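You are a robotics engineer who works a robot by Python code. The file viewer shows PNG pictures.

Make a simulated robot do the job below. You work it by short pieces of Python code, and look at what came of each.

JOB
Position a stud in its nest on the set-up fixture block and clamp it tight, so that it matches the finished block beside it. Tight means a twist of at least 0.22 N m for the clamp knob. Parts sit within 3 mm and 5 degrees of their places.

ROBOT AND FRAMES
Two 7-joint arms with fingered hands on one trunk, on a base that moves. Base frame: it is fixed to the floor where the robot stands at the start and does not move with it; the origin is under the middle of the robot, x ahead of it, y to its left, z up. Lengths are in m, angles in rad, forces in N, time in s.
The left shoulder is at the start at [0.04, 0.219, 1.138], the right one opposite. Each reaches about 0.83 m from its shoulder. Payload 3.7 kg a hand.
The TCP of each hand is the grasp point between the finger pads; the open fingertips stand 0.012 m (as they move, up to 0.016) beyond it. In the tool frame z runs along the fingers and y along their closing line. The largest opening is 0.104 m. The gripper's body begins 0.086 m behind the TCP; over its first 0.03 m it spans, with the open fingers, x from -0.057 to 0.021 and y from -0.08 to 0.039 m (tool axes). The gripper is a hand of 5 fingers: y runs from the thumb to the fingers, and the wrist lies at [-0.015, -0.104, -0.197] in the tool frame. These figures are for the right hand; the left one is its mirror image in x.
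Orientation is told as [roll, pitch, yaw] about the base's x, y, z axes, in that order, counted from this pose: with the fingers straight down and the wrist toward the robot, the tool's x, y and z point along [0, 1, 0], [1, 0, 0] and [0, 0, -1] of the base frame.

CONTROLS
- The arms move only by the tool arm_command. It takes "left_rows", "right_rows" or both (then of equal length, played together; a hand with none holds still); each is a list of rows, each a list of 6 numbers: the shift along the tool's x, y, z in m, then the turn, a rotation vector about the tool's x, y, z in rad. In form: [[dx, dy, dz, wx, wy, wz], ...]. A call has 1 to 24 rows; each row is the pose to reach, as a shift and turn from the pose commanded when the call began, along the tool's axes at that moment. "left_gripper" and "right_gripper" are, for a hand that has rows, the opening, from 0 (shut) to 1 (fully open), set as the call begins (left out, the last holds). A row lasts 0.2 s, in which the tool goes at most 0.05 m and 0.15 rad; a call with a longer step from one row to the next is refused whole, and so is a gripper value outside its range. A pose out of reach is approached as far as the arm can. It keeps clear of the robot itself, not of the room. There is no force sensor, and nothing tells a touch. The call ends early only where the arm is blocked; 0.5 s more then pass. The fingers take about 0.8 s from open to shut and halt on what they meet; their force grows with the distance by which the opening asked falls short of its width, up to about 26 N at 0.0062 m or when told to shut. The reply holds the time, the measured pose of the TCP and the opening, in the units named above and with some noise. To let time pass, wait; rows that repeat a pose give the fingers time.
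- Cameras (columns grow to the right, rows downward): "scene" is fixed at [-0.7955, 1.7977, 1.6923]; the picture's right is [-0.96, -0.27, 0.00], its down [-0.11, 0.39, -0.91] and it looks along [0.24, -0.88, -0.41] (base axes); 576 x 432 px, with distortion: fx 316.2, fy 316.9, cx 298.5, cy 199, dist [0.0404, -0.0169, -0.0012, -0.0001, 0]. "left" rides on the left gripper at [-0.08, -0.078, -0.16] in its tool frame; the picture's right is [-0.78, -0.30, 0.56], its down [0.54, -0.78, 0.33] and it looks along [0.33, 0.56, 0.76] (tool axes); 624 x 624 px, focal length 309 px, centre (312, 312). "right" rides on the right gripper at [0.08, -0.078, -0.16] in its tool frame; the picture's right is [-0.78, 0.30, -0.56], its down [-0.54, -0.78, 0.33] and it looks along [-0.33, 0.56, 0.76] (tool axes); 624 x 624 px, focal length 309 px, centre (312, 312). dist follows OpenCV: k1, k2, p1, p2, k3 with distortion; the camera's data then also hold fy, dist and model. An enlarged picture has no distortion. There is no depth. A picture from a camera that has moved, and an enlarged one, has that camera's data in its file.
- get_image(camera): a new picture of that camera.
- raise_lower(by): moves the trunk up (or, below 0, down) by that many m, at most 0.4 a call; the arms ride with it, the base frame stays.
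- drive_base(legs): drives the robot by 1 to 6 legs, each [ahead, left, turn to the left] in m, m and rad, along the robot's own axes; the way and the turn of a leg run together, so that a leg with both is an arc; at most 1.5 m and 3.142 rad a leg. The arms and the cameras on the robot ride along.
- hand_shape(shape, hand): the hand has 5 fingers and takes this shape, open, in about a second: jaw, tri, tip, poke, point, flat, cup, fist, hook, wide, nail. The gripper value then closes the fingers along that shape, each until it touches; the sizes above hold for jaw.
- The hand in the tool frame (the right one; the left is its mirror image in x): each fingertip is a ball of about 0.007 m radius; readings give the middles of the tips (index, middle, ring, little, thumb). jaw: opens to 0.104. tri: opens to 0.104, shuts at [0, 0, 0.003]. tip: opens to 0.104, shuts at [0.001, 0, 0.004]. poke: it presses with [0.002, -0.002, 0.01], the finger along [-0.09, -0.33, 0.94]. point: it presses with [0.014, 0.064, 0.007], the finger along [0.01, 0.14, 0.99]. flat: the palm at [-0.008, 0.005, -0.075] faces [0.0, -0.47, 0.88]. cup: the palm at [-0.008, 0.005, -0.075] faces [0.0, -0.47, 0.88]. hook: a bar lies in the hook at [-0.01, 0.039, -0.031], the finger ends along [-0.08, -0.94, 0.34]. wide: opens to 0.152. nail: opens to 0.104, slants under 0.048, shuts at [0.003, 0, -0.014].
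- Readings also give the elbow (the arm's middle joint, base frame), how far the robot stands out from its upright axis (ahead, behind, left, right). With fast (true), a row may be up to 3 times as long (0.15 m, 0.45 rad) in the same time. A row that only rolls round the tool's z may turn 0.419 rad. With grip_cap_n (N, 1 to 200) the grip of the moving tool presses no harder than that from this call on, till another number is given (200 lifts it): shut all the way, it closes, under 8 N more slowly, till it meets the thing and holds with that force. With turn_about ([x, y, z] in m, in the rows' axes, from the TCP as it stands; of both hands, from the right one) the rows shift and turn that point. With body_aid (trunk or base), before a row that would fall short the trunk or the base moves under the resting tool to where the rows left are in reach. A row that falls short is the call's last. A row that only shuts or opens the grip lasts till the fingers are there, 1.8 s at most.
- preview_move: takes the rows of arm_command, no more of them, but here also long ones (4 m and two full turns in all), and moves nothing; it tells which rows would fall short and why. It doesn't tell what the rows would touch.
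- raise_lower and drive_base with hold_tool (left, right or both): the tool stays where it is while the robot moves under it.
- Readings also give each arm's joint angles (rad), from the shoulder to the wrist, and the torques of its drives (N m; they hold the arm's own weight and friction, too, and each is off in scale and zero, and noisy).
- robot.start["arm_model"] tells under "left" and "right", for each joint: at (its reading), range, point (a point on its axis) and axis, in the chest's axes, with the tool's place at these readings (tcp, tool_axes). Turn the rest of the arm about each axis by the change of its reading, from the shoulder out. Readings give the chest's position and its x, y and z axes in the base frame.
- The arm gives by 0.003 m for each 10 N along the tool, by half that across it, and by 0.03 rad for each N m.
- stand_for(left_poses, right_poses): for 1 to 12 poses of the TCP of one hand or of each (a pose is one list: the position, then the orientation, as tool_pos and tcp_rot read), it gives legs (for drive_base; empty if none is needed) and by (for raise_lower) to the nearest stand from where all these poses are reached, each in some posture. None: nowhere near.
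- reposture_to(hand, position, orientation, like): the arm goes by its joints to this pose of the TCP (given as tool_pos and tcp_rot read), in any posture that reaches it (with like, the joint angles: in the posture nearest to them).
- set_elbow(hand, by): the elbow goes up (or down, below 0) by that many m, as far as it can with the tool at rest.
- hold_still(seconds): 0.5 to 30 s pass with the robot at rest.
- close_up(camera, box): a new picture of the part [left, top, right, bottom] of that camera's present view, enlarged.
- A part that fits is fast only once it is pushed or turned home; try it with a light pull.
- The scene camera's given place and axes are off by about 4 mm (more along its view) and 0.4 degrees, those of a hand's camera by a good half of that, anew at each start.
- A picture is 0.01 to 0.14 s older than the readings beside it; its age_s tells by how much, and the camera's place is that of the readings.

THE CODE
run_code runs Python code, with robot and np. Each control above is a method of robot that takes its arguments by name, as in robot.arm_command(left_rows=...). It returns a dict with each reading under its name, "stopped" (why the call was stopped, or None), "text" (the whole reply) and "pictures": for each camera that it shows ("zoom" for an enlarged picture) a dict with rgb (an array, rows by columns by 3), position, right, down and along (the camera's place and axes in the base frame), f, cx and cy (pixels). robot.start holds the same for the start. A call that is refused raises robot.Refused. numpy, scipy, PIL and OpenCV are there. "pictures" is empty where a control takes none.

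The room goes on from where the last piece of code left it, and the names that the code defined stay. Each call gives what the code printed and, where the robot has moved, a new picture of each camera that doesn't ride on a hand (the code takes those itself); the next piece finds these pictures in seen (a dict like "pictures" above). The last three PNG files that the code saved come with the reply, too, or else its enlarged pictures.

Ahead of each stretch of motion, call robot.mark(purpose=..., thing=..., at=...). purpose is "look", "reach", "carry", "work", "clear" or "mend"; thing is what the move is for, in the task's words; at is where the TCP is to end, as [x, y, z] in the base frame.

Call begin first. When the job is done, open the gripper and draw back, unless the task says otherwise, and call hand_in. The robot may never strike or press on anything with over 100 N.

Request:
begin()

```text
The code runs in /workdir/runs/start0.
time: 0.0
left_tool_pos: [0.3457, 0.459, 1.1192]
left_tcp_rot: [-0.002, 0.001, -0.001]
left_opening: 0.1038
left_shape: jaw
left_fingertips: [[-0.0063, 0.0586, 0.0037], [0.0113, 0.059, 0.0035], [0.028, 0.0593, -0.0003], [0.0431, 0.0569, -0.0187], [0.0002, -0.0599, 0.0013]]
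left_joint angles: [-0.246, 1.435, 1.038, 1.976, 1.546, -1.733, 0.29]
left_joint torques: [6.54, 12.52, 4.38, -0.76, -0.25, 0.68, 0.06]
left_elbow: [0.044, 0.5371, 1.1106]
right_tool_pos: [0.2949, 0.01, 1.2201]
right_tcp_rot: [0.002, 0.003, -0.002]
right_opening: 0.1036
right_shape: jaw
right_fingertips: [[0.0059, 0.0584, 0.0037], [-0.0109, 0.0591, 0.0039], [-0.0273, 0.0592, -0.0005], [-0.0435, 0.0574, -0.0188], [0.0, -0.0581, 0.0016]]
right_joint angles: [2.302, 0.26, -1.206, 1.927, -1.347, 1.899, -1.421]
right_joint torques: [8.95, 1.67, 3.43, -2.99, -0.64, 0.26, 0.11]
right_elbow: [0.2669, -0.2841, 1.3502]
trunk travel left (down, up): [-0.375, 0.096]
robot x, y, heading: [-0.0023, -0.0043, -0.003]
stands out: [0.422, 0.36, 0.599, 0.343]
chest position: [0.0009, 0.0029, 1.1378]
chest axes: [[1.0, 0.0, -0.0005], [0.0, 1.0, -0.0021], [0.0005, 0.0021, 1.0]]
at 0 s; pictures: scene
```

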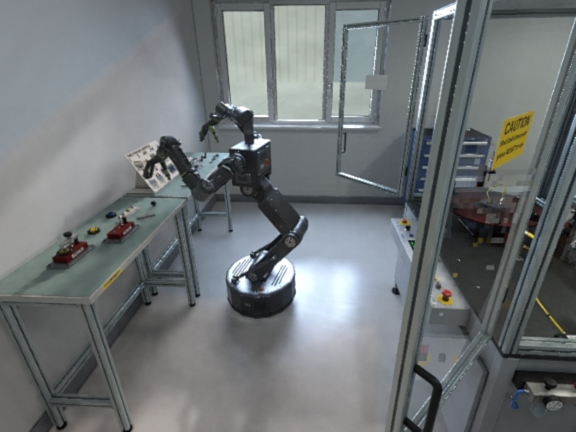

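```python
from PIL import Image
import json
def save(p,name):
    Image.fromarray(np.asarray(p['rgb']).astype(np.uint8)).save(name)
r=robot.close_up(camera='scene',box=[30,180,180,292])
z=r['pictures']['zoom'];print({k:v for k,v in z.items() if k!='rgb'});save(z,'z.png')
print(r['text'])
for c in ['left','right']:
    r=robot.get_image(camera=c);p=r['pictures'][c];save(p,c+'.png');print({k:v for k,v in p.items() if k!='rgb'})
print(robot.start.keys()); print(robot.start['arm_model'])
```

```text
{'position': array([-0.7955,  1.7977,  1.6923]), 'right': array([-0.9637, -0.267 ,  0.    ]), 'down': array([-0.1087,  0.3924, -0.9134]), 'along': array([ 0.2439, -0.8802, -0.4071]), 'f': 1240.0, 'cx': 1034.5, 'cy': 73.6, 'age_s': 0.032}
3.92 times; it has an f, cx and cy of its own
{'position': array([0.2663, 0.3786, 1.2769]), 'right': array([-0.2961, -0.7767, -0.5559]), 'down': array([-0.7765,  0.5347, -0.3334]), 'along': array([ 0.5562,  0.3329, -0.7614]), 'f': 309.3, 'cx': 312.0, 'cy': 312.0, 'age_s': 0.03}
{'position': array([0.2177, 0.0903, 1.3788]), 'right': array([ 0.2964, -0.7769,  0.5555]), 'down': array([-0.7772, -0.5343, -0.3325]), 'along': array([ 0.5551, -0.3331, -0.7621]), 'f': 309.3, 'cx': 312.0, 'cy': 312.0, 'age_s': 0.024}
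dict_keys(['stopped', 'text', 'time', 'left_tool_pos', 'left_tcp_rot', 'left_opening', 'left_shape', 'left_fingertips', 'left_joint angles', 'left_joint torques', 'left_elbow', 'right_tool_pos', 'right_tcp_rot', 'right_opening', 'right_shape', 'right_fingertips', 'right_joint angles', 'right_joint torques', 'right_elbow', 'trunk travel left (down, up)', 'robot x, y, heading', 'stands out', 'chest position', 'chest axes', 'pictures', 'arm_model'])
{'left': {'at': [-0.24662, 1.43449, 1.03777, 1.97554, 1.54654, -1.73381, 0.28885], 'range': [[-1.15192, 2.96706], [-0.40143, 2.56563], [-2.56563, 2.56563], [0.03491, 2.51327], [-2.86234, 2.86234], [-2.00713, 2.00713], [-3.00197, 3.00197]], 'point': [[0.0394, 0.1482, 0.0009], [0.0394, 0.2168, 0.0011], [0.0363, 0.3111, -0.0113], [0.0429, 0.5334, -0.026], [0.1094, 0.5259, 0.0426], [0.2402, 0.4694, 0.1816], [0.2734, 0.4695, 0.1377]], 'axis': [[0.0, -1.0, -0.0021], [0.9699, 0.0005, -0.2436], [0.0331, -0.991, 0.1297], [0.7127, -0.0676, -0.6982], [-0.6571, 0.284, -0.6982], [-0.2281, -0.9578, -0.1748], [-0.6023, -0.0023, 0.7983]], 'slides': [False, False, False, False, False, False, False], 'tcp': [0.3448, 0.455, -0.0156], 'tool_axes': [[0.0008, 1.0, 0.0034], [1.0, -0.0008, 0.0006], [0.0006, 0.0034, -1.0]]}, 'right': {'at': [2.30244, 0.2597, -1.20532, 1.92632, -1.34809, 1.89962, -1.41983], 'range': [[-1.15192, 2.96706], [-0.40143, 2.56563], [-2.56563, 2.56563], [0.03491, 2.51327], [-2.86234, 2.86234], [-2.00713, 2.00713], [-3.00197, 3.00197]], 'point': [[0.0394, -0.153, 0.0003], [0.0394, -0.2215, 0.0001], [0.1078, -0.2461, 0.0616], [0.2662, -0.2854, 0.2135], [0.2505, -0.1963, 0.2451], [0.1894, -0.0101, 0.2803], [0.2225, -0.0099, 0.2363]], 'axis': [[0.0, -1.0, -0.0021], [0.6684, 0.0016, -0.7438], [0.7188, -0.2582, 0.6455], [-0.6926, -0.3467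, 0.6326], [-0.3069, 0.9352, 0.1766], [-0.7896, -0.1466, -0.5958], [0.6019, 0.0031, -0.7985]], 'slides': [False, False, False, False, False, False, False], 'tcp': [0.2939, 0.0057, 0.0831], 'tool_axes': [[0.0012, 1.0, 0.0047], [1.0, -0.0012, 0.0002], [0.0002, 0.0047, -1.0]]}}
at 0 s; pictures: z.png, left.png, right.png
```

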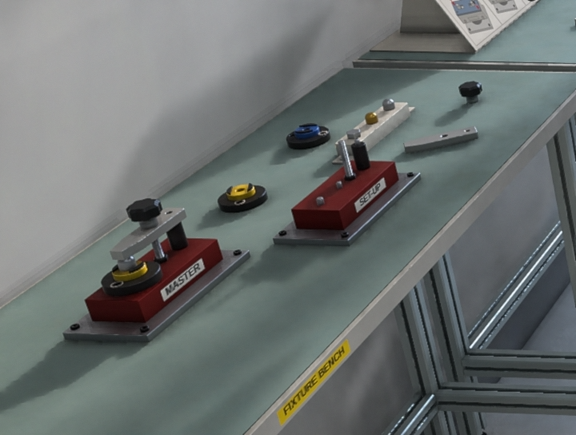

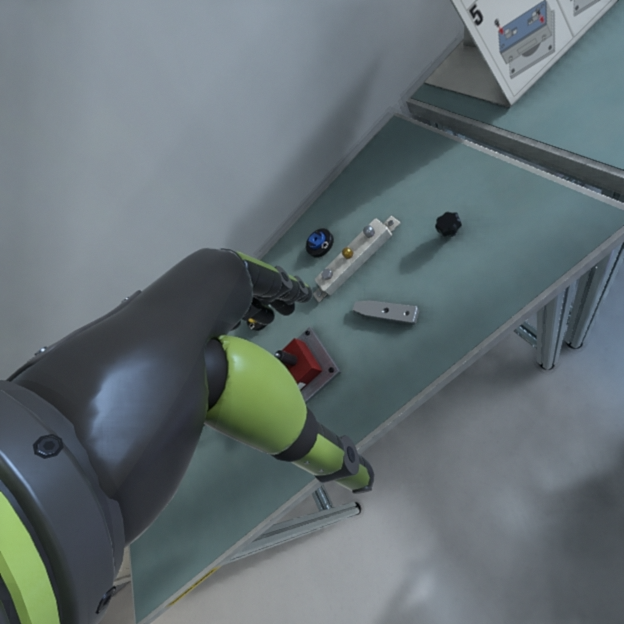

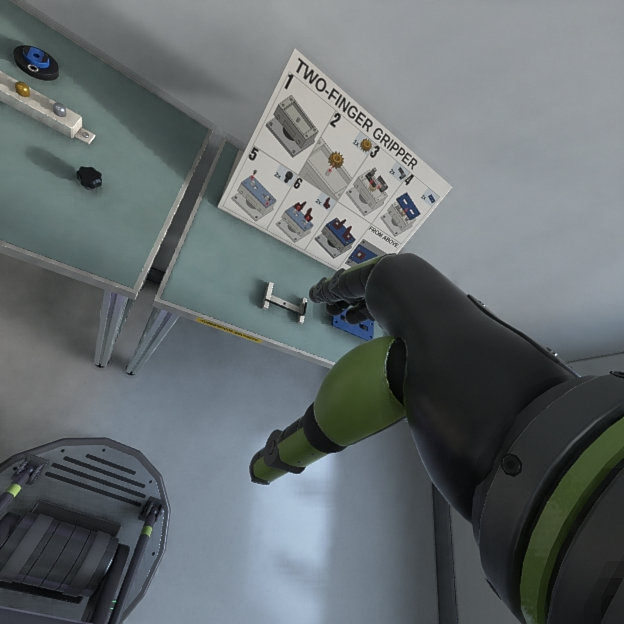

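```python
Z={}
def cu(cam,box,name):
    r=robot.close_up(camera=cam,box=box); z=r['pictures']['zoom']; save(z,name+'.png'); Z[name]=z; print(name,r['text'],z['rgb'].shape); return z
cu('scene',[40,222,104,270],'s_master')
cu('scene',[92,196,162,248],'s_setup')
cu('left',[290,190,480,340],'l_parts')
```

```text
s_master 9.20 times; it has an f, cx and cy of its own (435, 576, 3)
s_setup 8.44 times; it has an f, cx and cy of its own (435, 576, 3)
l_parts 3.28 times; it has an f, cx and cy of its own (624, 624, 3)
at 0 s; pictures: s_master.png, s_setup.png, l_parts.png
```

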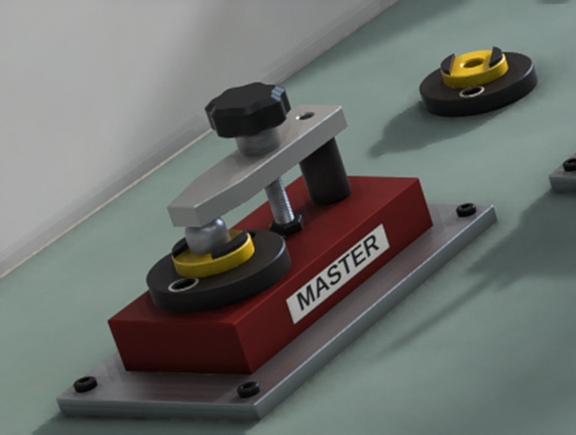

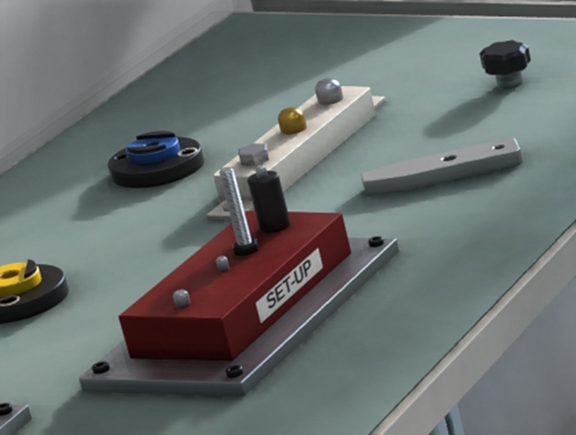

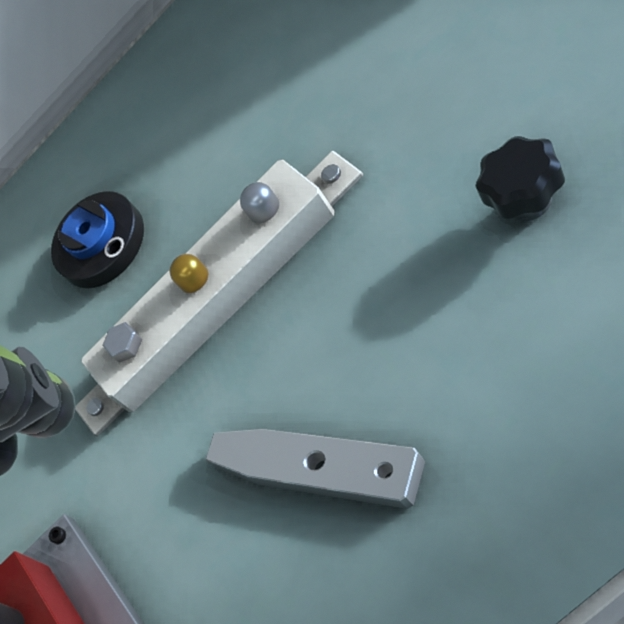

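```python
def ray(p,u,v):
    d=np.array(p['right'])*(u-p['cx'])/p['f']+np.array(p['down'])*(v-p['cy'])/p['f']+np.array(p['along'])
    return np.array(p['position'],float),d/np.linalg.norm(d)
def tri(obs):
    A=np.zeros((3,3));b=np.zeros(3);rs=[]
    for p,u,v in obs:
        o,d=ray(p,u,v);M=np.eye(3)-np.outer(d,d);A+=M;b+=M@o;rs.append((o,M))
    x=np.linalg.solve(A,b);return x,[float(np.linalg.norm(M@(x-o))) for o,M in rs]
def onz(p,u,v,z):
    o,d=ray(p,u,v);return o+d*(z-o[2])/d[2]
def proj(p,X):
    d=np.array(X)-p['position'];w=d@p['along'];return np.array([p['cx']+p['f']*(d@p['right'])/w,p['cy']+p['f']*(d@p['down'])/w])
np.set_printoptions(precision=4,suppress=True,linewidth=160)
L=Z['l_parts'];S=Z['s_setup']
for n,a,b in [('knob',(520,175),(505,51)),('silver',(259,201),(328,91)),('gold',(188,272),(291,120)),('hex',(121,340),(253,150)),('h1',(315,460),(448,158)),('h2',(384,469),(498,147)),('bluehole',(84,229),(153,145)),('screw',(57,534),(376,240))]:
    print(n,*tri([(L,*a),(S,*b)]))
cu('right',[0,30,130,200],'r_parts')
cu('left',[230,290,360,420],'l_setup')
cu('scene',[52,228,88,258],'s_master2')
```

```text
knob [0.5541 0.3051 0.8696] [0.0019924695148323345, 0.0019924695148324065]
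silver [0.6265 0.4033 0.8743] [0.004032067039421244, 0.004032067039420958]
gold [0.615  0.4517 0.8757] [0.004084272492179742, 0.004084272492180014]
hex [0.6034 0.4993 0.8769] [0.0040115468596392525, 0.004011546859639135]
h1 [0.4941 0.445  0.8576] [0.0025850075643902926, 0.002585007564390052]
h2 [0.4726 0.4206 0.857 ] [0.0023361488973849143, 0.0023361488973848202]
bluehole [0.6949 0.4943 0.8673] [0.005215518866339028, 0.005215518866339258]
screw [0.493  0.5561 0.8709] [0.03534323636998556, 0.03534323636998553]
r_parts 3.67 times; it has an f, cx and cy of its own (624, 624, 3)
l_setup 4.80 times; it has an f, cx and cy of its own (624, 624, 3)
s_master2 14.75 times; it has an f, cx and cy of its own (435, 576, 3)
at 0 s; pictures: r_parts.png, l_setup.png, s_master2.png
```

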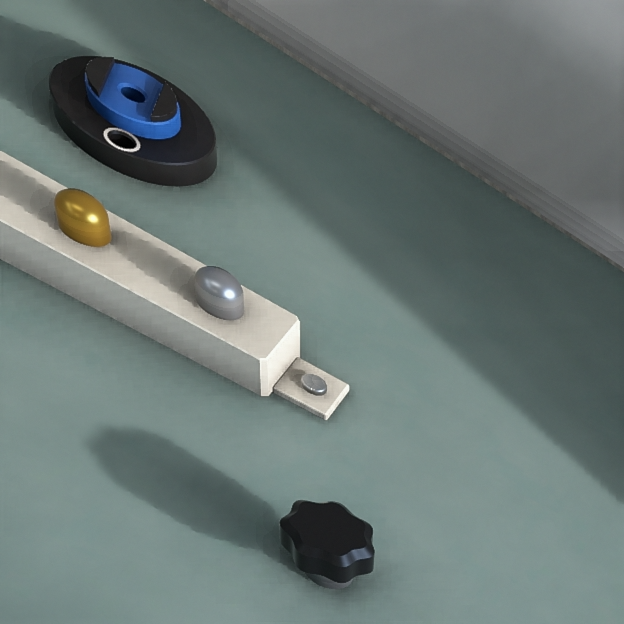

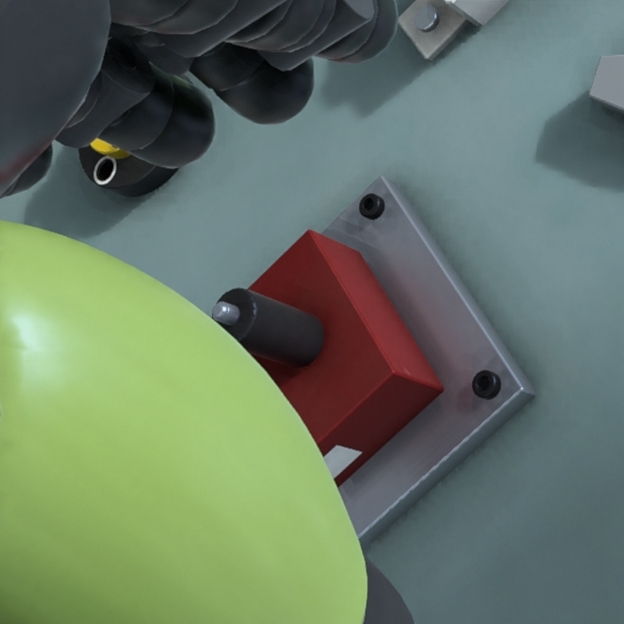

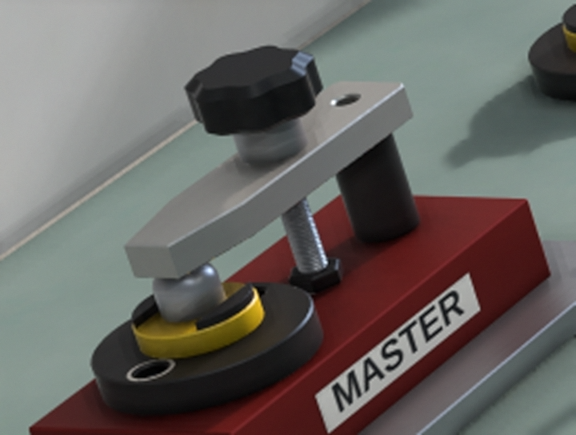

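```python
R_=Z['r_parts'];LS=Z['l_setup']
pts=[('knob',(520,175),(327,532),(505,51)),('silver',(259,201),(219,291),(328,91)),('gold',(188,272),(82,216),(291,120)),('bluehole',(84,229),(133,95),(153,145)),('bush',(114,246),(122,139),(188,153)),('tabscrew',(331,173),(314,383),None)]
for n,a,b,c in pts:
    X,res=tri([(L,*a),(R_,*b)])
    print(n,X,np.round(res,4), None if c is None else (proj(S,X),c))
for n,u in [('corner near',(80,382)),('c2',(243,386)),('c3',(397,240)),('pin1',(181,296)),('pin2',(223,262)),('rod',(245,247))]:
    print(n,[onz(S,*u,z) for z in (0.84,0.87)])
for n,u in [('c3',(535,392)),('c4',(384,177))]:
    print(n,[onz(LS,*u,z) for z in (0.84,0.87)])
print(tri([(LS,486,382),(S,376,239)]))
print(tri([(LS,225,311),(S,261,170)]))
```

```text
knob [0.5411 0.3102 0.8955] [0.0026 0.0026] (array([505.9093,  22.7578]), (505, 51))
silver [0.6125 0.4034 0.8977] [0.0016 0.0016] (array([331.8183,  60.4001]), (328, 91))
gold [0.6032 0.4498 0.8971] [0.0015 0.0015] (array([294.7804,  89.7484]), (291, 120))
bluehole [0.6849 0.492  0.8856] [0.0015 0.0015] (array([154.3787, 116.5548]), (153, 145))
bush [0.6644 0.4819 0.8811] [0.0014 0.0014] (array([191.7572, 119.7921]), (188, 153))
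tabscrew [0.6197 0.3691 0.8751] [0.0017 0.0017] None
corner near [array([0.5264, 0.7294, 0.84  ]), array([0.4799, 0.767 , 0.87  ])]
c2 [array([0.4283, 0.7069, 0.84  ]), array([0.3852, 0.7453, 0.87  ])]
c3 [array([0.4674, 0.5283, 0.84  ]), array([0.423, 0.573, 0.87 ])]
pin1 [array([0.548 , 0.6278, 0.84  ]), array([0.5007, 0.6689, 0.87  ])]
pin2 [array([0.556 , 0.5839, 0.84  ]), array([0.5084, 0.6266, 0.87  ])]
rod [array([0.5574, 0.5632, 0.84  ]), array([0.5098, 0.6067, 0.87  ])]
c3 [array([0.4543, 0.5586, 0.84  ]), array([0.4414, 0.5463, 0.87  ])]
c4 [array([0.5603, 0.5839, 0.84  ]), array([0.5401, 0.5698, 0.87  ])]
(array([0.4535, 0.5624, 0.862 ]), [0.002987107749413036, 0.0029871077494130972])
(array([0.4864, 0.6061, 0.9303]), [0.003996416501519597, 0.003996416501519684])
at 0 s; pictures: none, as the robot has not moved
```

```python
from scipy.spatial.transform import Rotation as Rot
from scipy.optimize import least_squares
pl=robot.get_image(camera='left')['pictures']['left']; pr=robot.get_image(camera='right')['pictures']['right']
for u in [(358,440),(618,230),(140,617),(395,115)]: print('edge',onz(pl,*u,0.86))
print('yellow',onz(LS,105,170,0.875), onz(Z['s_master'],473,62,0.865))
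print('master',onz(Z['s_master'],207,235,0.915), onz(Z['s_master'],250,100,0.95))
rr=[robot.get_image(camera='left') for i in range(12)]
print(rr[0].keys())
print(np.std([r['pictures']['left']['position'] for r in rr],0),np.std([r['pictures']['left']['along'] for r in rr],0))
print(rr[0]['text'])
AM=robot.start['arm_model']
def fk(side,q):
    m=AM[side];T=np.eye(4);Js=[]
    for i in range(7):
        a=np.array(m['axis'][i]);a/=np.linalg.norm(a);p=np.array(m['point'][i])
        Js.append((T[:3,:3]@a,T[:3,:3]@p+T[:3,3]))
        Rm=Rot.from_rotvec(a*(q[i]-m['at'][i])).as_matrix();E=np.eye(4);E[:3,:3]=Rm;E[:3,3]=p-Rm@p;T=T@E
    return T[:3,:3]@np.array(m['tcp'])+T[:3,3], T[:3,:3]@np.array(m['tool_axes']).T, Js
R0=np.array([[0,1,0],[1,0,0],[0,0,-1.]]).T
def Rof(rpy): return Rot.from_euler('xyz',rpy).as_matrix()@R0
print(fk('left',AM['left']['at'])[:2])
print(robot.stand_for(left_poses=[[0.61,0.69,0.87,0,0,0],[0.49,0.68,0.9,0,0,0],[0.61,0.40,0.89,0,0,0],[0.49,0.45,0.87,0,0,0.8],[0.54,0.31,0.89,0,0,0],[0.49,0.63,0.96,0,0,-1.5],[0.49,0.63,0.96,0,0,1.5]])['text'])
```

```text
edge [0.3473 0.5648 0.86  ]
edge [0.4262 0.1818 0.86  ]
edge [0.2424 1.0683 0.86  ]
edge [0.8463 0.2496 0.86  ]
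yellow [0.6154 0.6838 0.875 ] [0.6346 0.668  0.865 ]
master [0.5308 0.9095 0.915 ] [0.5639 0.8457 0.95  ]
dict_keys(['stopped', 'text', 'taken', 'pictures'])
[0. 0. 0.] [0. 0. 0.]
taken
(array([ 0.3448,  0.455 , -0.0156]), array([[ 0.0008,  1.    ,  0.0006],
       [ 1.    , -0.0008,  0.0034],
       [ 0.0034,  0.0006, -1.    ]]))
legs: [[0.15, 0.15, 0.0]]
by: 0.0
at 0 s; pictures: scene
```

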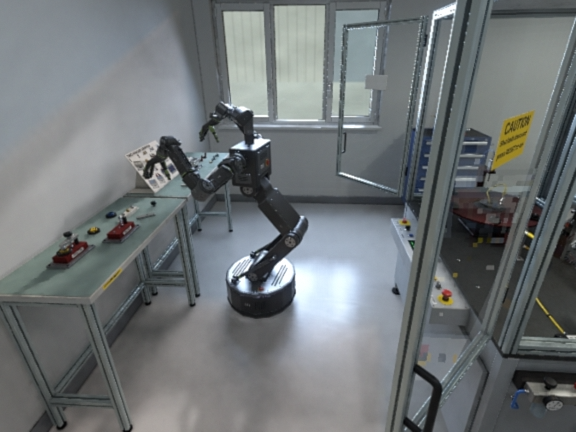

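```python
def ik(side,P,Rm,q0,w=0.01):
    lo,hi=np.array(AM[side]['range']).T
    def f(q):
        p,R,_=fk(side,q)
        return np.r_[(p-P)*5,Rot.from_matrix(R@Rm.T).as_rotvec(),w*(q-q0)]
    s=least_squares(f,np.clip(q0,lo+0.061,hi-0.061),bounds=(lo+0.06,hi-0.06))
    r=f(s.x);return s.x,np.linalg.norm(r[:3])/5,np.linalg.norm(r[3:6])
def Rz(a): return Rot.from_euler('z',a).as_matrix()
def yawrange(side,stand,P):
    bx,by,h,dz=stand
    Pc=Rz(-h)@(np.array(P)-[bx,by,1.138+dz])
    qs=np.array(AM['left']['at']) if side=='left' else np.array(AM['left']['at'])*[1,1,-1,1,-1,-1,-1]
    q0,e,a=ik(side,Pc,R0,qs); q0,e,a=ik(side,Pc,R0,q0)
    out=[]
    for sg in (-1,1):
        q=q0;last=None
        for y in np.arange(0,3.3,0.15):
            q,e,a=ik(side,Pc,Rz(sg*y)@R0,q)
            if e>0.002 or a>0.01:break
            last=(round(sg*y,2),q.round(2))
        out.append(last)
    return Pc.round(3),q0.round(2),out
for side,stand in [('left',(0.03,0.3,0.2,0)),('left',(0.05,0.35,0.2,0.09)),('left',(0.03,0.45,0.2,0)),('left',(0.03,0.45,0.2,0.09)),('left',(0.08,0.4,0.2,0.09)),('right',(0.03,0.55,0.2,0.09))]:
    print(side,stand,*yawrange(side,stand,[0.49,0.63,0.95]))
```

```text
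left (0.03, 0.3, 0.2, 0) [ 0.516  0.232 -0.188] [-1.09  2.21  0.99  1.96  1.15 -0.97  1.2 ] [(np.float64(-1.65), array([-1.09,  2.45,  0.72,  1.28,  2.8 , -1.13, -1.6 ])), (np.float64(0.75), array([-1.09,  2.48,  0.97,  1.88,  1.22, -1.4 ,  1.97]))]
left (0.05, 0.35, 0.2, 0.09) [ 0.487  0.187 -0.278] [-1.09  2.48  0.65  2.04  0.8  -0.8   1.78] [(np.float64(-1.2), array([-1.09,  2.44,  0.54,  1.68,  2.79, -0.44, -1.25])), (np.float64(0.0), array([-1.09,  2.48,  0.65,  2.04,  0.8 , -0.8 ,  1.78]))]
left (0.03, 0.45, 0.2, 0) [ 0.487  0.085 -0.188] [-1.09  2.51  1.04  2.07  1.1  -1.03  1.6 ] [None, None]
left (0.03, 0.45, 0.2, 0.09) [ 0.487  0.085 -0.278] [-1.09  2.51  0.76  2.1   0.82 -0.76  1.83] [None, None]
left (0.08, 0.4, 0.2, 0.09) [ 0.448  0.144 -0.278] [-1.09  2.51  0.7   2.19  0.75 -0.9   1.91] [None, None]
right (0.03, 0.55, 0.2, 0.09) [ 0.467 -0.013 -0.278] [ 1.21  0.37 -1.44  1.91 -2.54  1.61 -1.69] [(np.float64(-3.15), array([ 1.51, -0.04, -1.82,  0.75, -0.97,  1.82,  0.8 ])), (np.float64(1.05), array([ 1.29,  0.58, -1.48,  1.8 , -1.93,  0.93, -2.94]))]
at 0 s; pictures: none, as the robot has not moved
```

```python
robot.mark(purpose='reach',thing='yellow nest',at=[0.62,0.68,0.88])
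r=robot.drive_base(legs=[[0.055,0.50,0.205]])
print(r['text'])
last=r
for c in ['left','right']:
    p=robot.get_image(camera=c)['pictures'][c];save(p,c+'.png');Z[c+'1']=p;print({k:v for k,v in p.items() if k!='rgb'})
```

```text
time: 3.5
left_tool_pos: [0.2547, 1.0182, 1.1203]
left_tcp_rot: [0.001, 0.001, 0.196]
left_opening: 0.1038
left_shape: jaw
left_fingertips: [[-0.0063, 0.0586, 0.0037], [0.0113, 0.059, 0.0035], [0.028, 0.0593, -0.0003], [0.0431, 0.0569, -0.0187], [0.0002, -0.0599, 0.0013]]
left_joint angles: [-0.246, 1.436, 1.037, 1.977, 1.548, -1.733, 0.291]
left_joint torques: [5.9, 11.93, 4.5, -0.91, -0.37, 0.63, 0.01]
left_elbow: [-0.0577, 1.0351, 1.11]
right_tool_pos: [0.2932, 0.5688, 1.2209]
right_tcp_rot: [0.002, 0.002, 0.198]
right_opening: 0.1036
right_shape: jaw
right_fingertips: [[0.0059, 0.0584, 0.0037], [-0.0109, 0.0591, 0.0039], [-0.0273, 0.0592, -0.0005], [-0.0435, 0.0574, -0.0188], [0.0, -0.0581, 0.0016]]
right_joint angles: [2.302, 0.264, -1.204, 1.927, -1.347, 1.901, -1.421]
right_joint torques: [9.68, 1.15, 3.46, -3.27, -0.79, 0.1, 0.18]
right_elbow: [0.3238, 0.2763, 1.3492]
trunk travel left (down, up): [-0.375, 0.096]
robot x, y, heading: [0.0073, 0.5003, 0.2]
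stands out: [0.422, 0.36, 0.598, 0.346]
chest position: [0.0059, 0.5024, 1.1375]
chest axes: [[0.9803, 0.1978, -0.0003], [-0.1978, 0.9803, -0.0005], [0.0002, 0.0006, 1.0]]
{'position': array([0.1926, 0.9239, 1.2788]), 'right': array([-0.1393, -0.8186, -0.5573]), 'down': array([-0.8668,  0.3728, -0.3311]), 'along': array([ 0.4788,  0.4369, -0.7614]), 'f': 309.3, 'cx': 312.0, 'cy': 312.0, 'age_s': 0.048}
{'position': array([0.2013, 0.6304, 1.38  ]), 'right': array([ 0.4443, -0.7034,  0.5548]), 'down': array([-0.658 , -0.6765, -0.3307]), 'along': array([ 0.6079, -0.2182, -0.7635]), 'f': 309.3, 'cx': 312.0, 'cy': 312.0, 'age_s': 0.042}
at 3 s; pictures: scene, left.png, right.png
```

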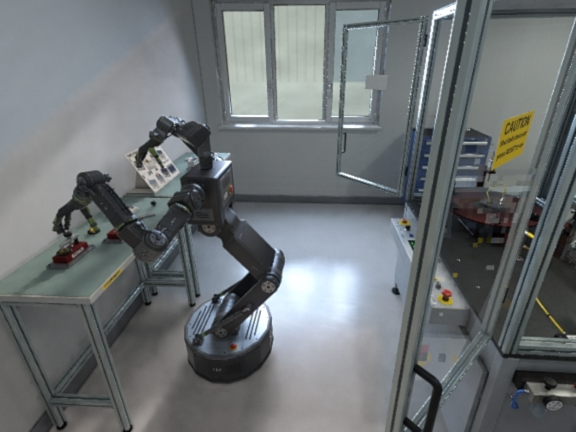

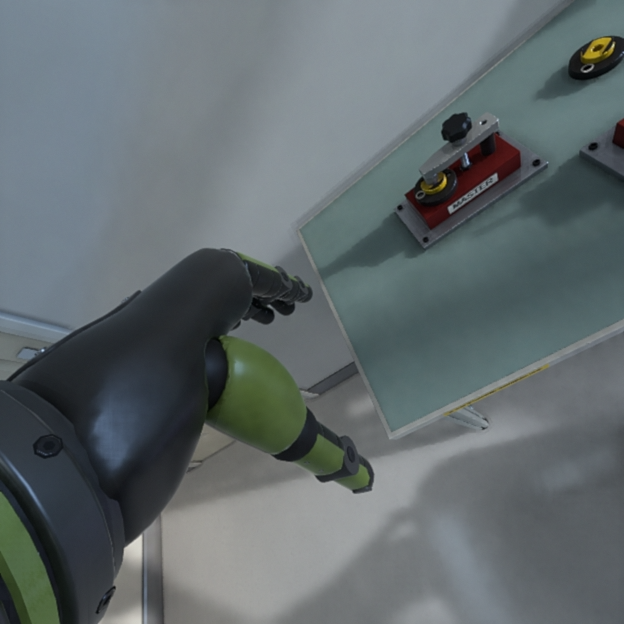

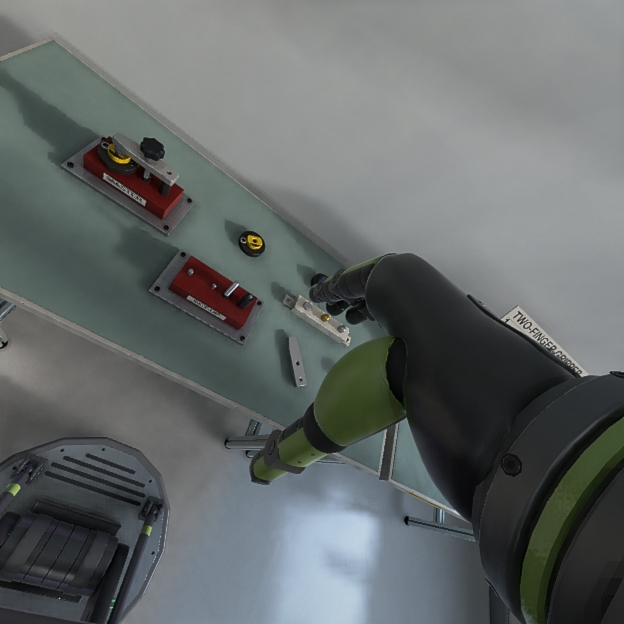

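```python
cu('left',[400,105,515,220],'l1_master')
cu('right',[85,115,190,220],'r1_master')
cu('right',[150,235,270,355],'r1_setup')
```

```text
l1_master 5.43 times; it has an f, cx and cy of its own (624, 624, 3)
r1_master 5.94 times; it has an f, cx and cy of its own (624, 624, 3)
r1_setup 5.20 times; it has an f, cx and cy of its own (624, 624, 3)
at 3 s; pictures: l1_master.png, r1_master.png, r1_setup.png
```

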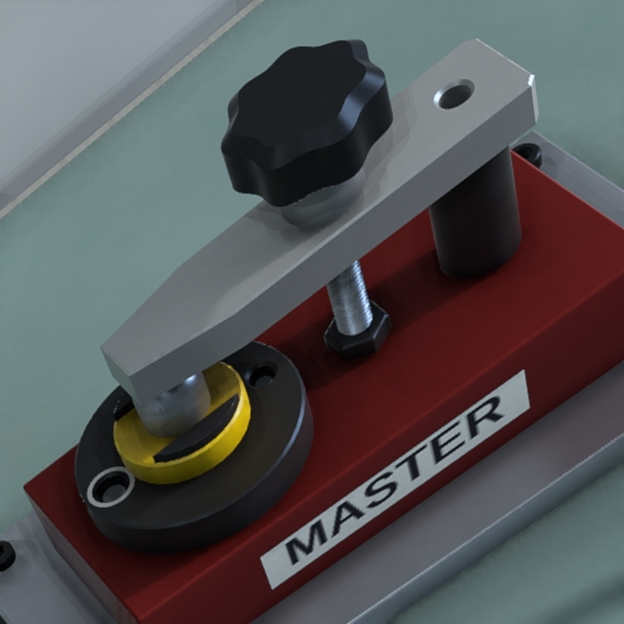

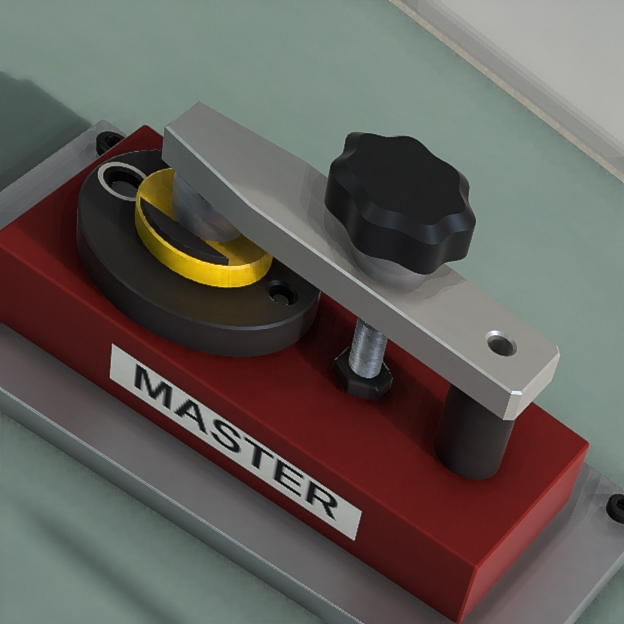

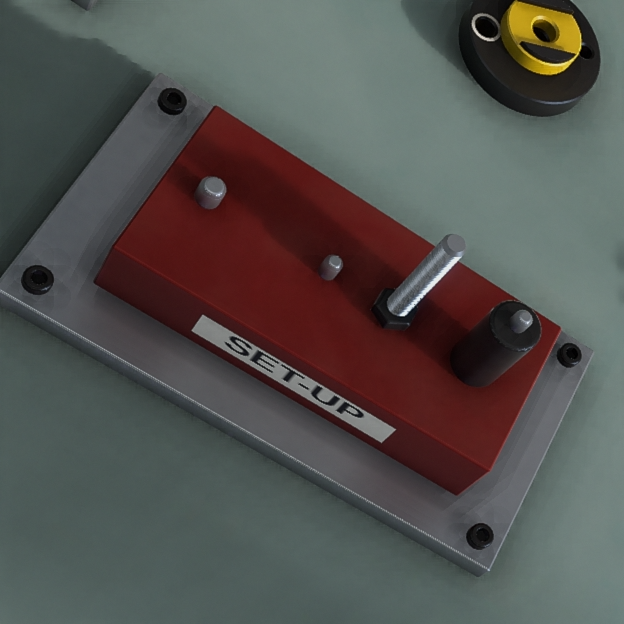

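```python
cu('left',[560,25,624,89],'l1_nest')
cu('right',[222,213,282,273],'r1_nest')
cu('right',[260,285,364,389],'r1_rack')
```

```text
l1_nest 9.75 times; it has an f, cx and cy of its own (624, 624, 3)
r1_nest 10.40 times; it has an f, cx and cy of its own (624, 624, 3)
r1_rack 6.00 times; it has an f, cx and cy of its own (624, 624, 3)
at 3 s; pictures: l1_nest.png, r1_nest.png, r1_rack.png
```

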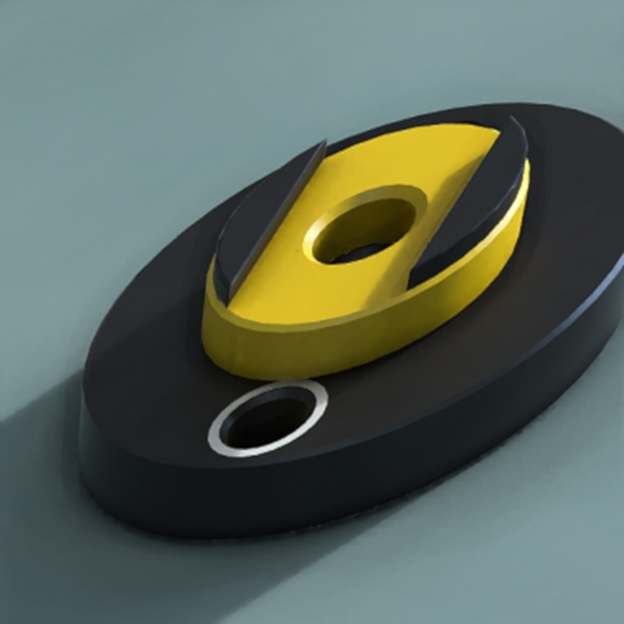

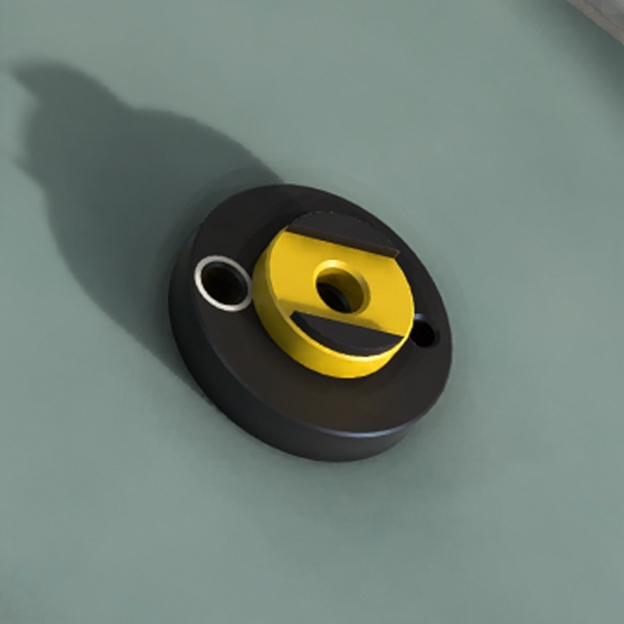

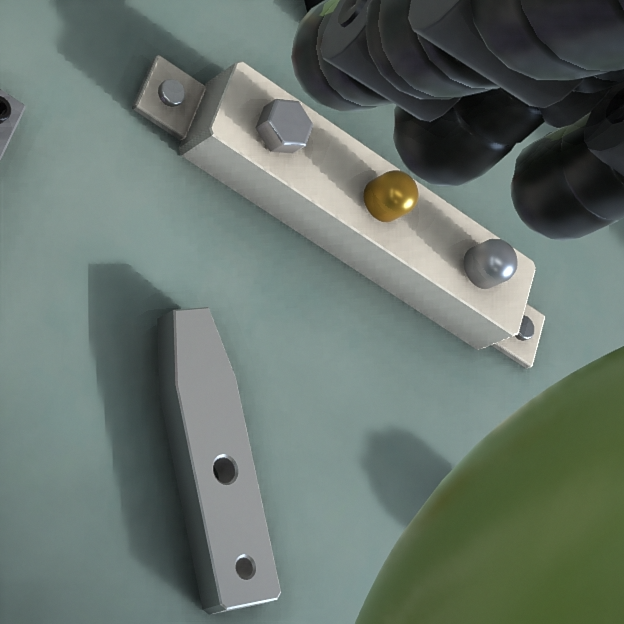

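```python
OBS=[] # (pic name, cam, group, point, u, v)
def add(pic,cam,grp,**k):
    for n,uv in k.items(): OBS.append((pic,cam,grp,n,uv[0],uv[1]))
add('l_parts','left','L0',knob=(520,175),silver=(259,201),gold=(188,272),hexh=(121,340),h1=(315,460),h2=(384,469),bluehole=(84,229),bbush=(114,246),tab1=(331,173),tab2=(96,407),sFR=(57,534))
add('r_parts','right','R0',knob=(327,532),silver=(219,291),gold=(82,216),bluehole=(133,95),bbush=(122,139),tab1=(314,383))
add('l_setup','left','L0',sFR=(372,204),sNR=(486,382),heel=(225,311),ybush=(105,170),tab2=(427,17),bFR=(309,229),bNR=(394,373),bNRb=(443,389))
add('r1_setup','right','R1',sFL=(172,99),sNL=(37,278),sFR=(569,353),sNR=(481,535),pinB=(212,187),pinS=(333,262),rod=(455,243),heel=(523,318),bFL=(217,106),bNL=(114,245),bNR=(490,469),bFR=(561,326),bNRb=(456,495))
add('r1_rack','right','R1',silver=(491,263),gold=(391,195),hexh=(287,123),h1=(225,469),h2=(246,567),tab2=(173,92))
add('l1_master','left','L1',mbush=(111,487),msmall=(263,374),mheel=(454,95),mknob=(298,100),mTL=(261,558),mBL=(272,589),mTR=(524,370),mBR=(529,408),mn1=(102,346),mn2=(130,376))
add('r1_master','right','R1',mbush=(121,181),msmall=(281,293),mheel=(501,343),mknob=(405,180),mTL=(112,344),mBL=(111,380),mTR=(361,503),mBR=(357,539),mn1=(199,102),mn2=(164,128))
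add('l1_nest','left','L1',ybush=(268,418),yhole=(366,224))
add('r1_nest','right','R1',ybush=(223,283),yhole=(342,286),ysmall=(424,330))
add('s_setup','scene','S',knob=(505,51),silver=(328,91),gold=(291,120),hexh=(253,150),h1=(448,158),h2=(498,147),bluehole=(153,145),bbush=(188,153),sNR=(376,239),sNL=(235,369),sFL=(100,366),pinB=(181,292),pinS=(222,258),rod=(228,170),heel=(261,168),bFL=(120,316),bNL=(226,320),bNR=(342,213),ybush=(8,300),yhole=(9,273))
add('s_master2','scene','S',mbush=(150,373),mheel=(345,100),mknob=(252,72),mTL=(315,397),mBL=(327,432),mTR=(471,274),mBR=(480,305),mn1=(125,245),mn2=(168,246))
CAL={c:np.zeros(6) for c in('left','right','scene')};GR={}
def corr(p,cam,grp=None,cal=None,g=None):
    cal=CAL[cam] if cal is None else cal
    if g is None: g=GR.get(grp,np.zeros(6))
    Rc=np.array([p['right'],p['down'],p['along']],float).T
    U,_,Vt=np.linalg.svd(Rc);Rc=U@Vt
    pos=np.array(p['position'])+Rc@(cal[:3]+g[:3]);R2=Rc@Rot.from_rotvec(cal[3:]+g[3:]).as_matrix()
    return dict(position=pos,right=R2[:,0],down=R2[:,1],along=R2[:,2],f=p['f'],cx=p['cx'],cy=p['cy'],rgb=p['rgb'])
PT={}
def BA(extra=None,verbose=True,gs=(0.0004,0.0012)):
    from collections import Counter
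    cnt={}
    for o in OBS: cnt.setdefault(o[3],set()).add(o[2])
    names=[n for n in cnt if len(cnt[n])>1]
    obs=[o for o in OBS if o[3] in names]
    grps=sorted({o[2] for o in obs if o[1]!='scene'});cams=['left','right','scene']
    X0=[tri([(corr(Z[o[0]],o[1]),o[4],o[5]) for o in obs if o[3]==n])[0] for n in names]
    x0=np.r_[np.concatenate([CAL[c] for c in cams]),np.zeros(6*len(grps)),np.ravel(X0)]
    def un(x):
        return {c:x[6*i:6*i+6] for i,c in enumerate(cams)},{g:x[18+6*i:24+6*i] for i,g in enumerate(grps)},dict(zip(names,x[18+6*len(grps):].reshape(-1,3)))
    pics=sorted({(o[0],o[1],o[2]) for o in obs})
    def f(x):
        C,G,P=un(x);r=[]
        cp={a:corr(Z[a],b,cal=C[b],g=G.get(g,np.zeros(6))) for a,b,g in pics}
        for o in obs:
            s=max(1.2,Z[o[0]]['f']/1500.)
            r.extend((proj(cp[o[0]],P[o[3]])-o[4:6])/s)
        for c in cams: r.extend(C[c]/(np.array([.004,.004,.006,.007,.007,.007]) if c=='scene' else np.array([.002]*3+[.004]*3)))
        for g in grps: r.extend(G[g]/np.array([gs[0]]*3+[gs[1]]*3)/(2 if g[1:]=='0' else 1))
        if extra: r.extend(extra(P))
        return np.array(r)
    s=least_squares(f,x0,x_scale=0.001,loss='soft_l1',f_scale=2)
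    C,G,P=un(s.x);CAL.update(C);GR.update(G);PT.update(P)
    r=f(s.x)[:2*len(obs)].reshape(-1,2)
    if verbose:
        print('rms',r.std(),[(o[0],o[3],e.round(1)) for o,e in zip(obs,r) if np.abs(e).max()>2.5])
        for c in cams: print(c,C[c])
        for g in grps: print(g,G[g])
    return P
P=BA()
for n in P: print(n,P[n])
```

```text
rms 0.582990141714734 [('r1_master', 'mTR', array([-0.9,  4.3]))]
left [-0.0014 -0.      0.0038 -0.002   0.0026 -0.0024]
right [ 0.0011  0.0036 -0.0017  0.0011  0.0026 -0.0014]
scene [-0.0021 -0.0018 -0.0011  0.0039 -0.0004  0.0017]
L0 [-0.0004 -0.0001  0.0004 -0.0004 -0.0008  0.0013]
L1 [ 0.0001  0.      0.     -0.0001  0.0004 -0.0005]
R0 [-0.0001  0.0005  0.0001 -0.0023 -0.0001 -0.0005]
R1 [ 0.0001 -0.     -0.0001  0.0006  0.0002  0.    ]
knob [0.5469 0.3115 0.8843]
silver [0.6194 0.4069 0.8865]
gold [0.6093 0.4539 0.8864]
hexh [0.5996 0.5006 0.8864]
h1 [0.4905 0.4465 0.8695]
h2 [0.4689 0.4227 0.8696]
bluehole [0.6906 0.4955 0.8765]
bbush [0.6716 0.4865 0.8699]
tab1 [0.6267 0.3715 0.8637]
tab2 [0.5917 0.5354 0.8639]
sFR [0.5334 0.5793 0.8695]
sNR [0.4526 0.5616 0.8711]
heel [0.4854 0.6042 0.939 ]
ybush [0.6179 0.6871 0.8707]
bFR [0.5204 0.5904 0.8983]
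bNR [0.4585 0.5771 0.8987]
bNRb [0.4585 0.5771 0.8699]
sFL [0.4984 0.7372 0.8712]
sNL [0.418  0.7197 0.872 ]
pinB [0.4635 0.7014 0.9071]
pinS [0.4728 0.6596 0.9067]
rod [0.4785 0.6355 0.9548]
bFL [0.4923 0.7212 0.8976]
bNL [0.4309 0.7082 0.8975]
mbush [0.527  0.93   0.9108]
msmall [0.5363 0.8875 0.9105]
mheel [0.5493 0.8326 0.946 ]
mknob [0.542  0.8641 0.975 ]
mTL [0.5002 0.9049 0.8899]
mBL [0.5005 0.9048 0.8755]
mTR [0.5144 0.8369 0.8913]
mBR [0.5155 0.8365 0.876 ]
mn1 [0.5371 0.9186 0.946 ]
mn2 [0.5236 0.9159 0.9458]
yhole [0.6323 0.6704 0.8782]
at 3 s; pictures: none, as the robot has not moved
```

```python
from scipy.spatial.transform import Slerp
from scipy.interpolate import CubicSpline, PchipInterpolator
def pose(side,r=None):
    r=last if r is None else r
    return np.array(r[side+'_tool_pos']),Rof(r[side+'_tcp_rot'])
def path(side,way,Rend=None,n=None,vmax=0.042,wmax=0.125,ease=True):
    """smooth rows from the present pose through world waypoints"""
    p0,Ra=pose(side)
    W=np.vstack([p0]+[np.array(w,float) for w in way])
    d=np.r_[0,np.cumsum(np.linalg.norm(np.diff(W,axis=0),axis=1)+1e-6)]
    sp=PchipInterpolator(d/d[-1],W)
    rv=np.zeros(3) if Rend is None else Rot.from_matrix(Ra.T@Rend).as_rotvec()
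    def mk(n):
        t=np.arange(1,n+1)/n
        s=0.45*t+0.55*(t*t*(3-2*t)) if ease else t
        return np.array([np.r_[Ra.T@(sp(x)-p0),rv*x] for x in s])
    if n is None:
        n=2
        while True:
            rows=mk(n);dd=np.diff(np.vstack([np.zeros(6),rows]),axis=0)
            if np.linalg.norm(dd[:,:3],axis=1).max()<=vmax and np.linalg.norm(dd[:,3:],axis=1).max()<=wmax:break
            n+=1
    return mk(n).tolist()
def show(r,sides=('left','right')):
    print('t',r['time'],'stopped',r['stopped'])
    for s in sides:
        print(s,r[s+'_tool_pos'],r[s+'_tcp_rot'],'open',r[s+'_opening'],'elbow',r[s+'_elbow']);print('  q',r[s+'_joint angles'],'tau',r[s+'_joint torques']);print('  tips',r[s+'_fingertips'])
c=corr(Z['r1_nest'],'right','R1')
for u in [(285,185),(452,355),(380,433),(195,240),(240,375)]:
    X=onz(c,*u,0.8703);print(X,np.linalg.norm(X[:2]-PT['yhole'][:2]))
print(onz(c,424,330,0.8703),onz(c,340,461,0.858))
lr=path('left',[[0.47,0.80,1.07],[0.632,0.670,0.93]],Rof([0,0,0.6]))
rr=path('right',[[0.55,0.39,1.02]],Rof([0,0,0.7]),n=len(lr))
print(len(lr));print(robot.preview_move(left_rows=lr,right_rows=rr)['text'])
```

```text
[0.6478 0.693  0.8703] 0.02738641096366183
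[0.6467 0.6464 0.8703] 0.028045941754735567
[0.6186 0.6455 0.8703] 0.028467503955135354
[0.621  0.6964 0.8703] 0.028251312757542245
[0.6045 0.6719 0.8703] 0.0278067730253481
[0.6462 0.6538 0.8703] [0.6162 0.6475 0.858 ]
17
every row is in reach
left fingertips at the last pose, as now bent (base frame): [[0.683, 0.7, 0.927], [0.674, 0.714, 0.926], [0.665, 0.729, 0.93], [0.654, 0.739, 0.949], [0.583, 0.638, 0.928]]
right fingertips at the last pose, as now bent (base frame): [[0.59, 0.432, 1.017], [0.602, 0.42, 1.016], [0.613, 0.407, 1.02], [0.621, 0.394, 1.039], [0.504, 0.352, 1.018]]
at 3 s; pictures: scene
```

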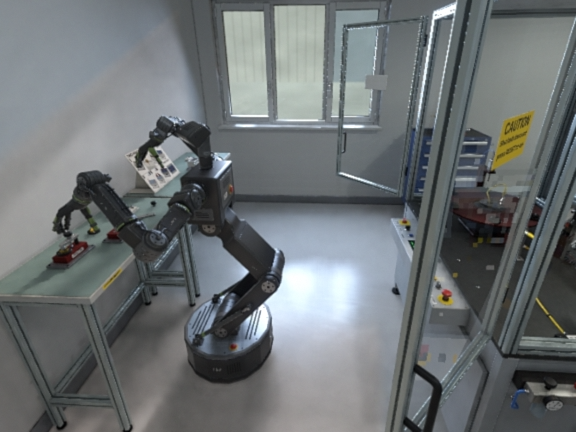

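```python
robot.mark(purpose='reach',thing='yellow nest',at=[0.632,0.670,0.875])
last=robot.hand_shape(shape='tri',hand='left')
last=robot.hand_shape(shape='tri',hand='right')
show(last)
lr=path('left',[[0.47,0.80,1.07],[0.632,0.670,0.93]],Rof([0,0,0.6]))
rr=path('right',[[0.55,0.39,1.02]],Rof([0,0,0.7]),n=len(lr))
last=robot.arm_command(left_rows=lr,right_rows=rr,left_gripper=0.72,right_gripper=0.36)
show(last);print(last['chest position'],last['pictures'].keys())
def snap(tag,cams=('left','right')):
    for c in cams:
        p=robot.get_image(camera=c)['pictures'][c];save(p,c+'.png');Z[c+tag]=p
snap('2')
```

```text
t 5.3 stopped None
left [0.2546, 1.0205, 1.1174] [-0.003, 0.001, 0.199] open 0.1021 elbow [-0.0556, 1.0341, 1.1079]
  q [-0.246, 1.435, 1.037, 1.976, 1.548, -1.733, 0.291] tau [6.49, 12.35, 4.65, -0.42, -0.28, 0.66, 0.04]
  tips [[-0.0088, 0.0573, 0.003], [0.0088, 0.0586, 0.0041], [0.025, -0.0069, -0.0552], [0.0355, -0.0076, -0.061], [0.0, -0.0596, 0.0019]]
right [0.2917, 0.5704, 1.2208] [0.0, 0.002, 0.198] open 0.102 elbow [0.3228, 0.2781, 1.3515]
  q [2.304, 0.26, -1.204, 1.925, -1.347, 1.901, -1.422] tau [9.14, 1.33, 3.69, -2.88, -0.65, 0.29, 0.1]
  tips [[0.0086, 0.0581, 0.0027], [-0.0085, 0.059, 0.0043], [-0.025, -0.0062, -0.0525], [-0.0356, -0.0091, -0.055], [0.0, -0.0581, 0.0016]]
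t 11.1 stopped None
left [0.6297, 0.6686, 0.9321] [0.002, -0.001, 0.599] open 0.0762 elbow [0.3024, 0.7912, 1.0602]
  q [1.293, 0.073, -1.082, 1.103, 0.476, -1.623, 1.192] tau [24.87, -0.46, 4.2, 3.81, -0.74, 0.32, 0.02]
  tips [[-0.0089, 0.045, 0.0042], [0.0084, 0.044, 0.0043], [0.025, -0.0069, -0.0552], [0.0372, -0.0087, -0.0612], [0.0001, -0.0453, 0.0033]]
right [0.5518, 0.3901, 1.0195] [0.001, 0.004, 0.699] open 0.0385 elbow [0.3126, 0.0725, 1.1611]
  q [1.691, 1.035, -1.466, 1.857, -1.67, 1.143, -2.779] tau [12.28, -1.39, 6.6, 0.1, -0.16, -0.57, 0.08]
  tips [[0.0092, 0.0267, 0.0046], [-0.009, 0.0255, 0.0039], [-0.0252, -0.0079, -0.0552], [-0.037, -0.0083, -0.0614], [0.0001, -0.0276, 0.0032]]
[0.0099, 0.5013, 1.1397] dict_keys([])
at 11 s; pictures: scene, left.png, right.png
```

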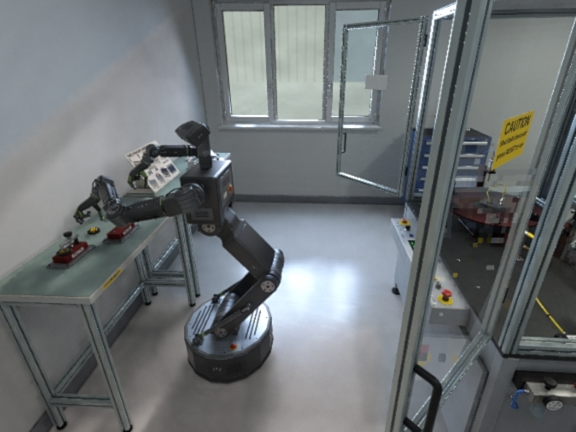

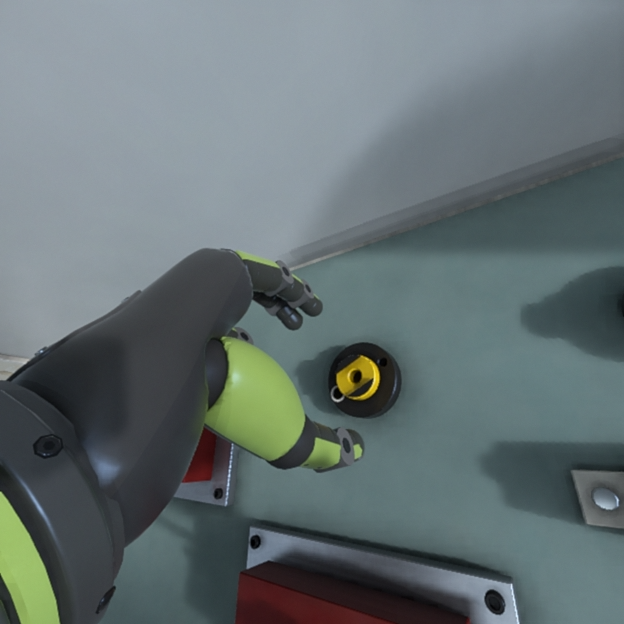

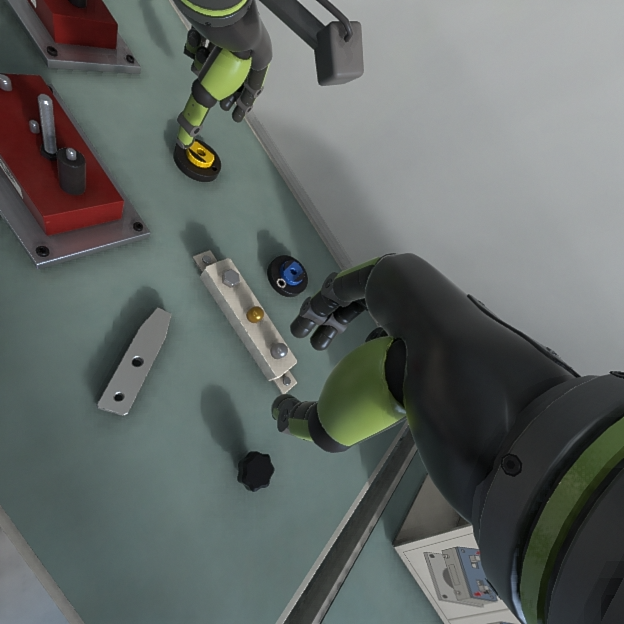

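```python
cu('left',[313,328,417,432],'l2_nest')
cu('right',[0,65,156,221],'r2_block')
cu('right',[190,245,340,395],'r2_rack')
for s in ('left','right'):
    p=Z[s+'2'];Rc=np.array([p['right'],p['down'],p['along']]).T;pp,Rt=pose(s)
    print(s,Rt.T@(p['position']-pp));print(Rt.T@Rc)
    for r_,t in((robot.start,'0'),):
        p=pl if s=='left' else pr;Rc=np.array([p['right'],p['down'],p['along']]).T;pp,Rt=pose(s,r_);print(Rt.T@(p['position']-pp));print(Rt.T@Rc)
```

```text
l2_nest 6.00 times; it has an f, cx and cy of its own (624, 624, 3)
r2_block 4.00 times; it has an f, cx and cy of its own (624, 624, 3)
r2_rack 4.16 times; it has an f, cx and cy of its own (624, 624, 3)
left [-0.0802 -0.0782 -0.1595]
[[-0.7758  0.5349  0.3347]
 [-0.2956 -0.7766  0.5563]
 [ 0.5574  0.3327  0.7607]]
[-0.0808 -0.0795 -0.1575]
[[-0.7759  0.5346  0.335 ]
 [-0.2948 -0.7767  0.5566]
 [ 0.5577  0.3331  0.7602]]
right [ 0.0786 -0.0801 -0.1604]
[[-0.7762 -0.5366 -0.3309]
 [ 0.2965 -0.774   0.5594]
 [-0.5564  0.3362  0.7599]]
[ 0.0805 -0.0778 -0.1583]
[[-0.7752 -0.5365 -0.3335]
 [ 0.2963 -0.7751  0.558 ]
 [-0.5579  0.3338  0.7598]]
at 11 s; pictures: l2_nest.png, r2_block.png, r2_rack.png
```

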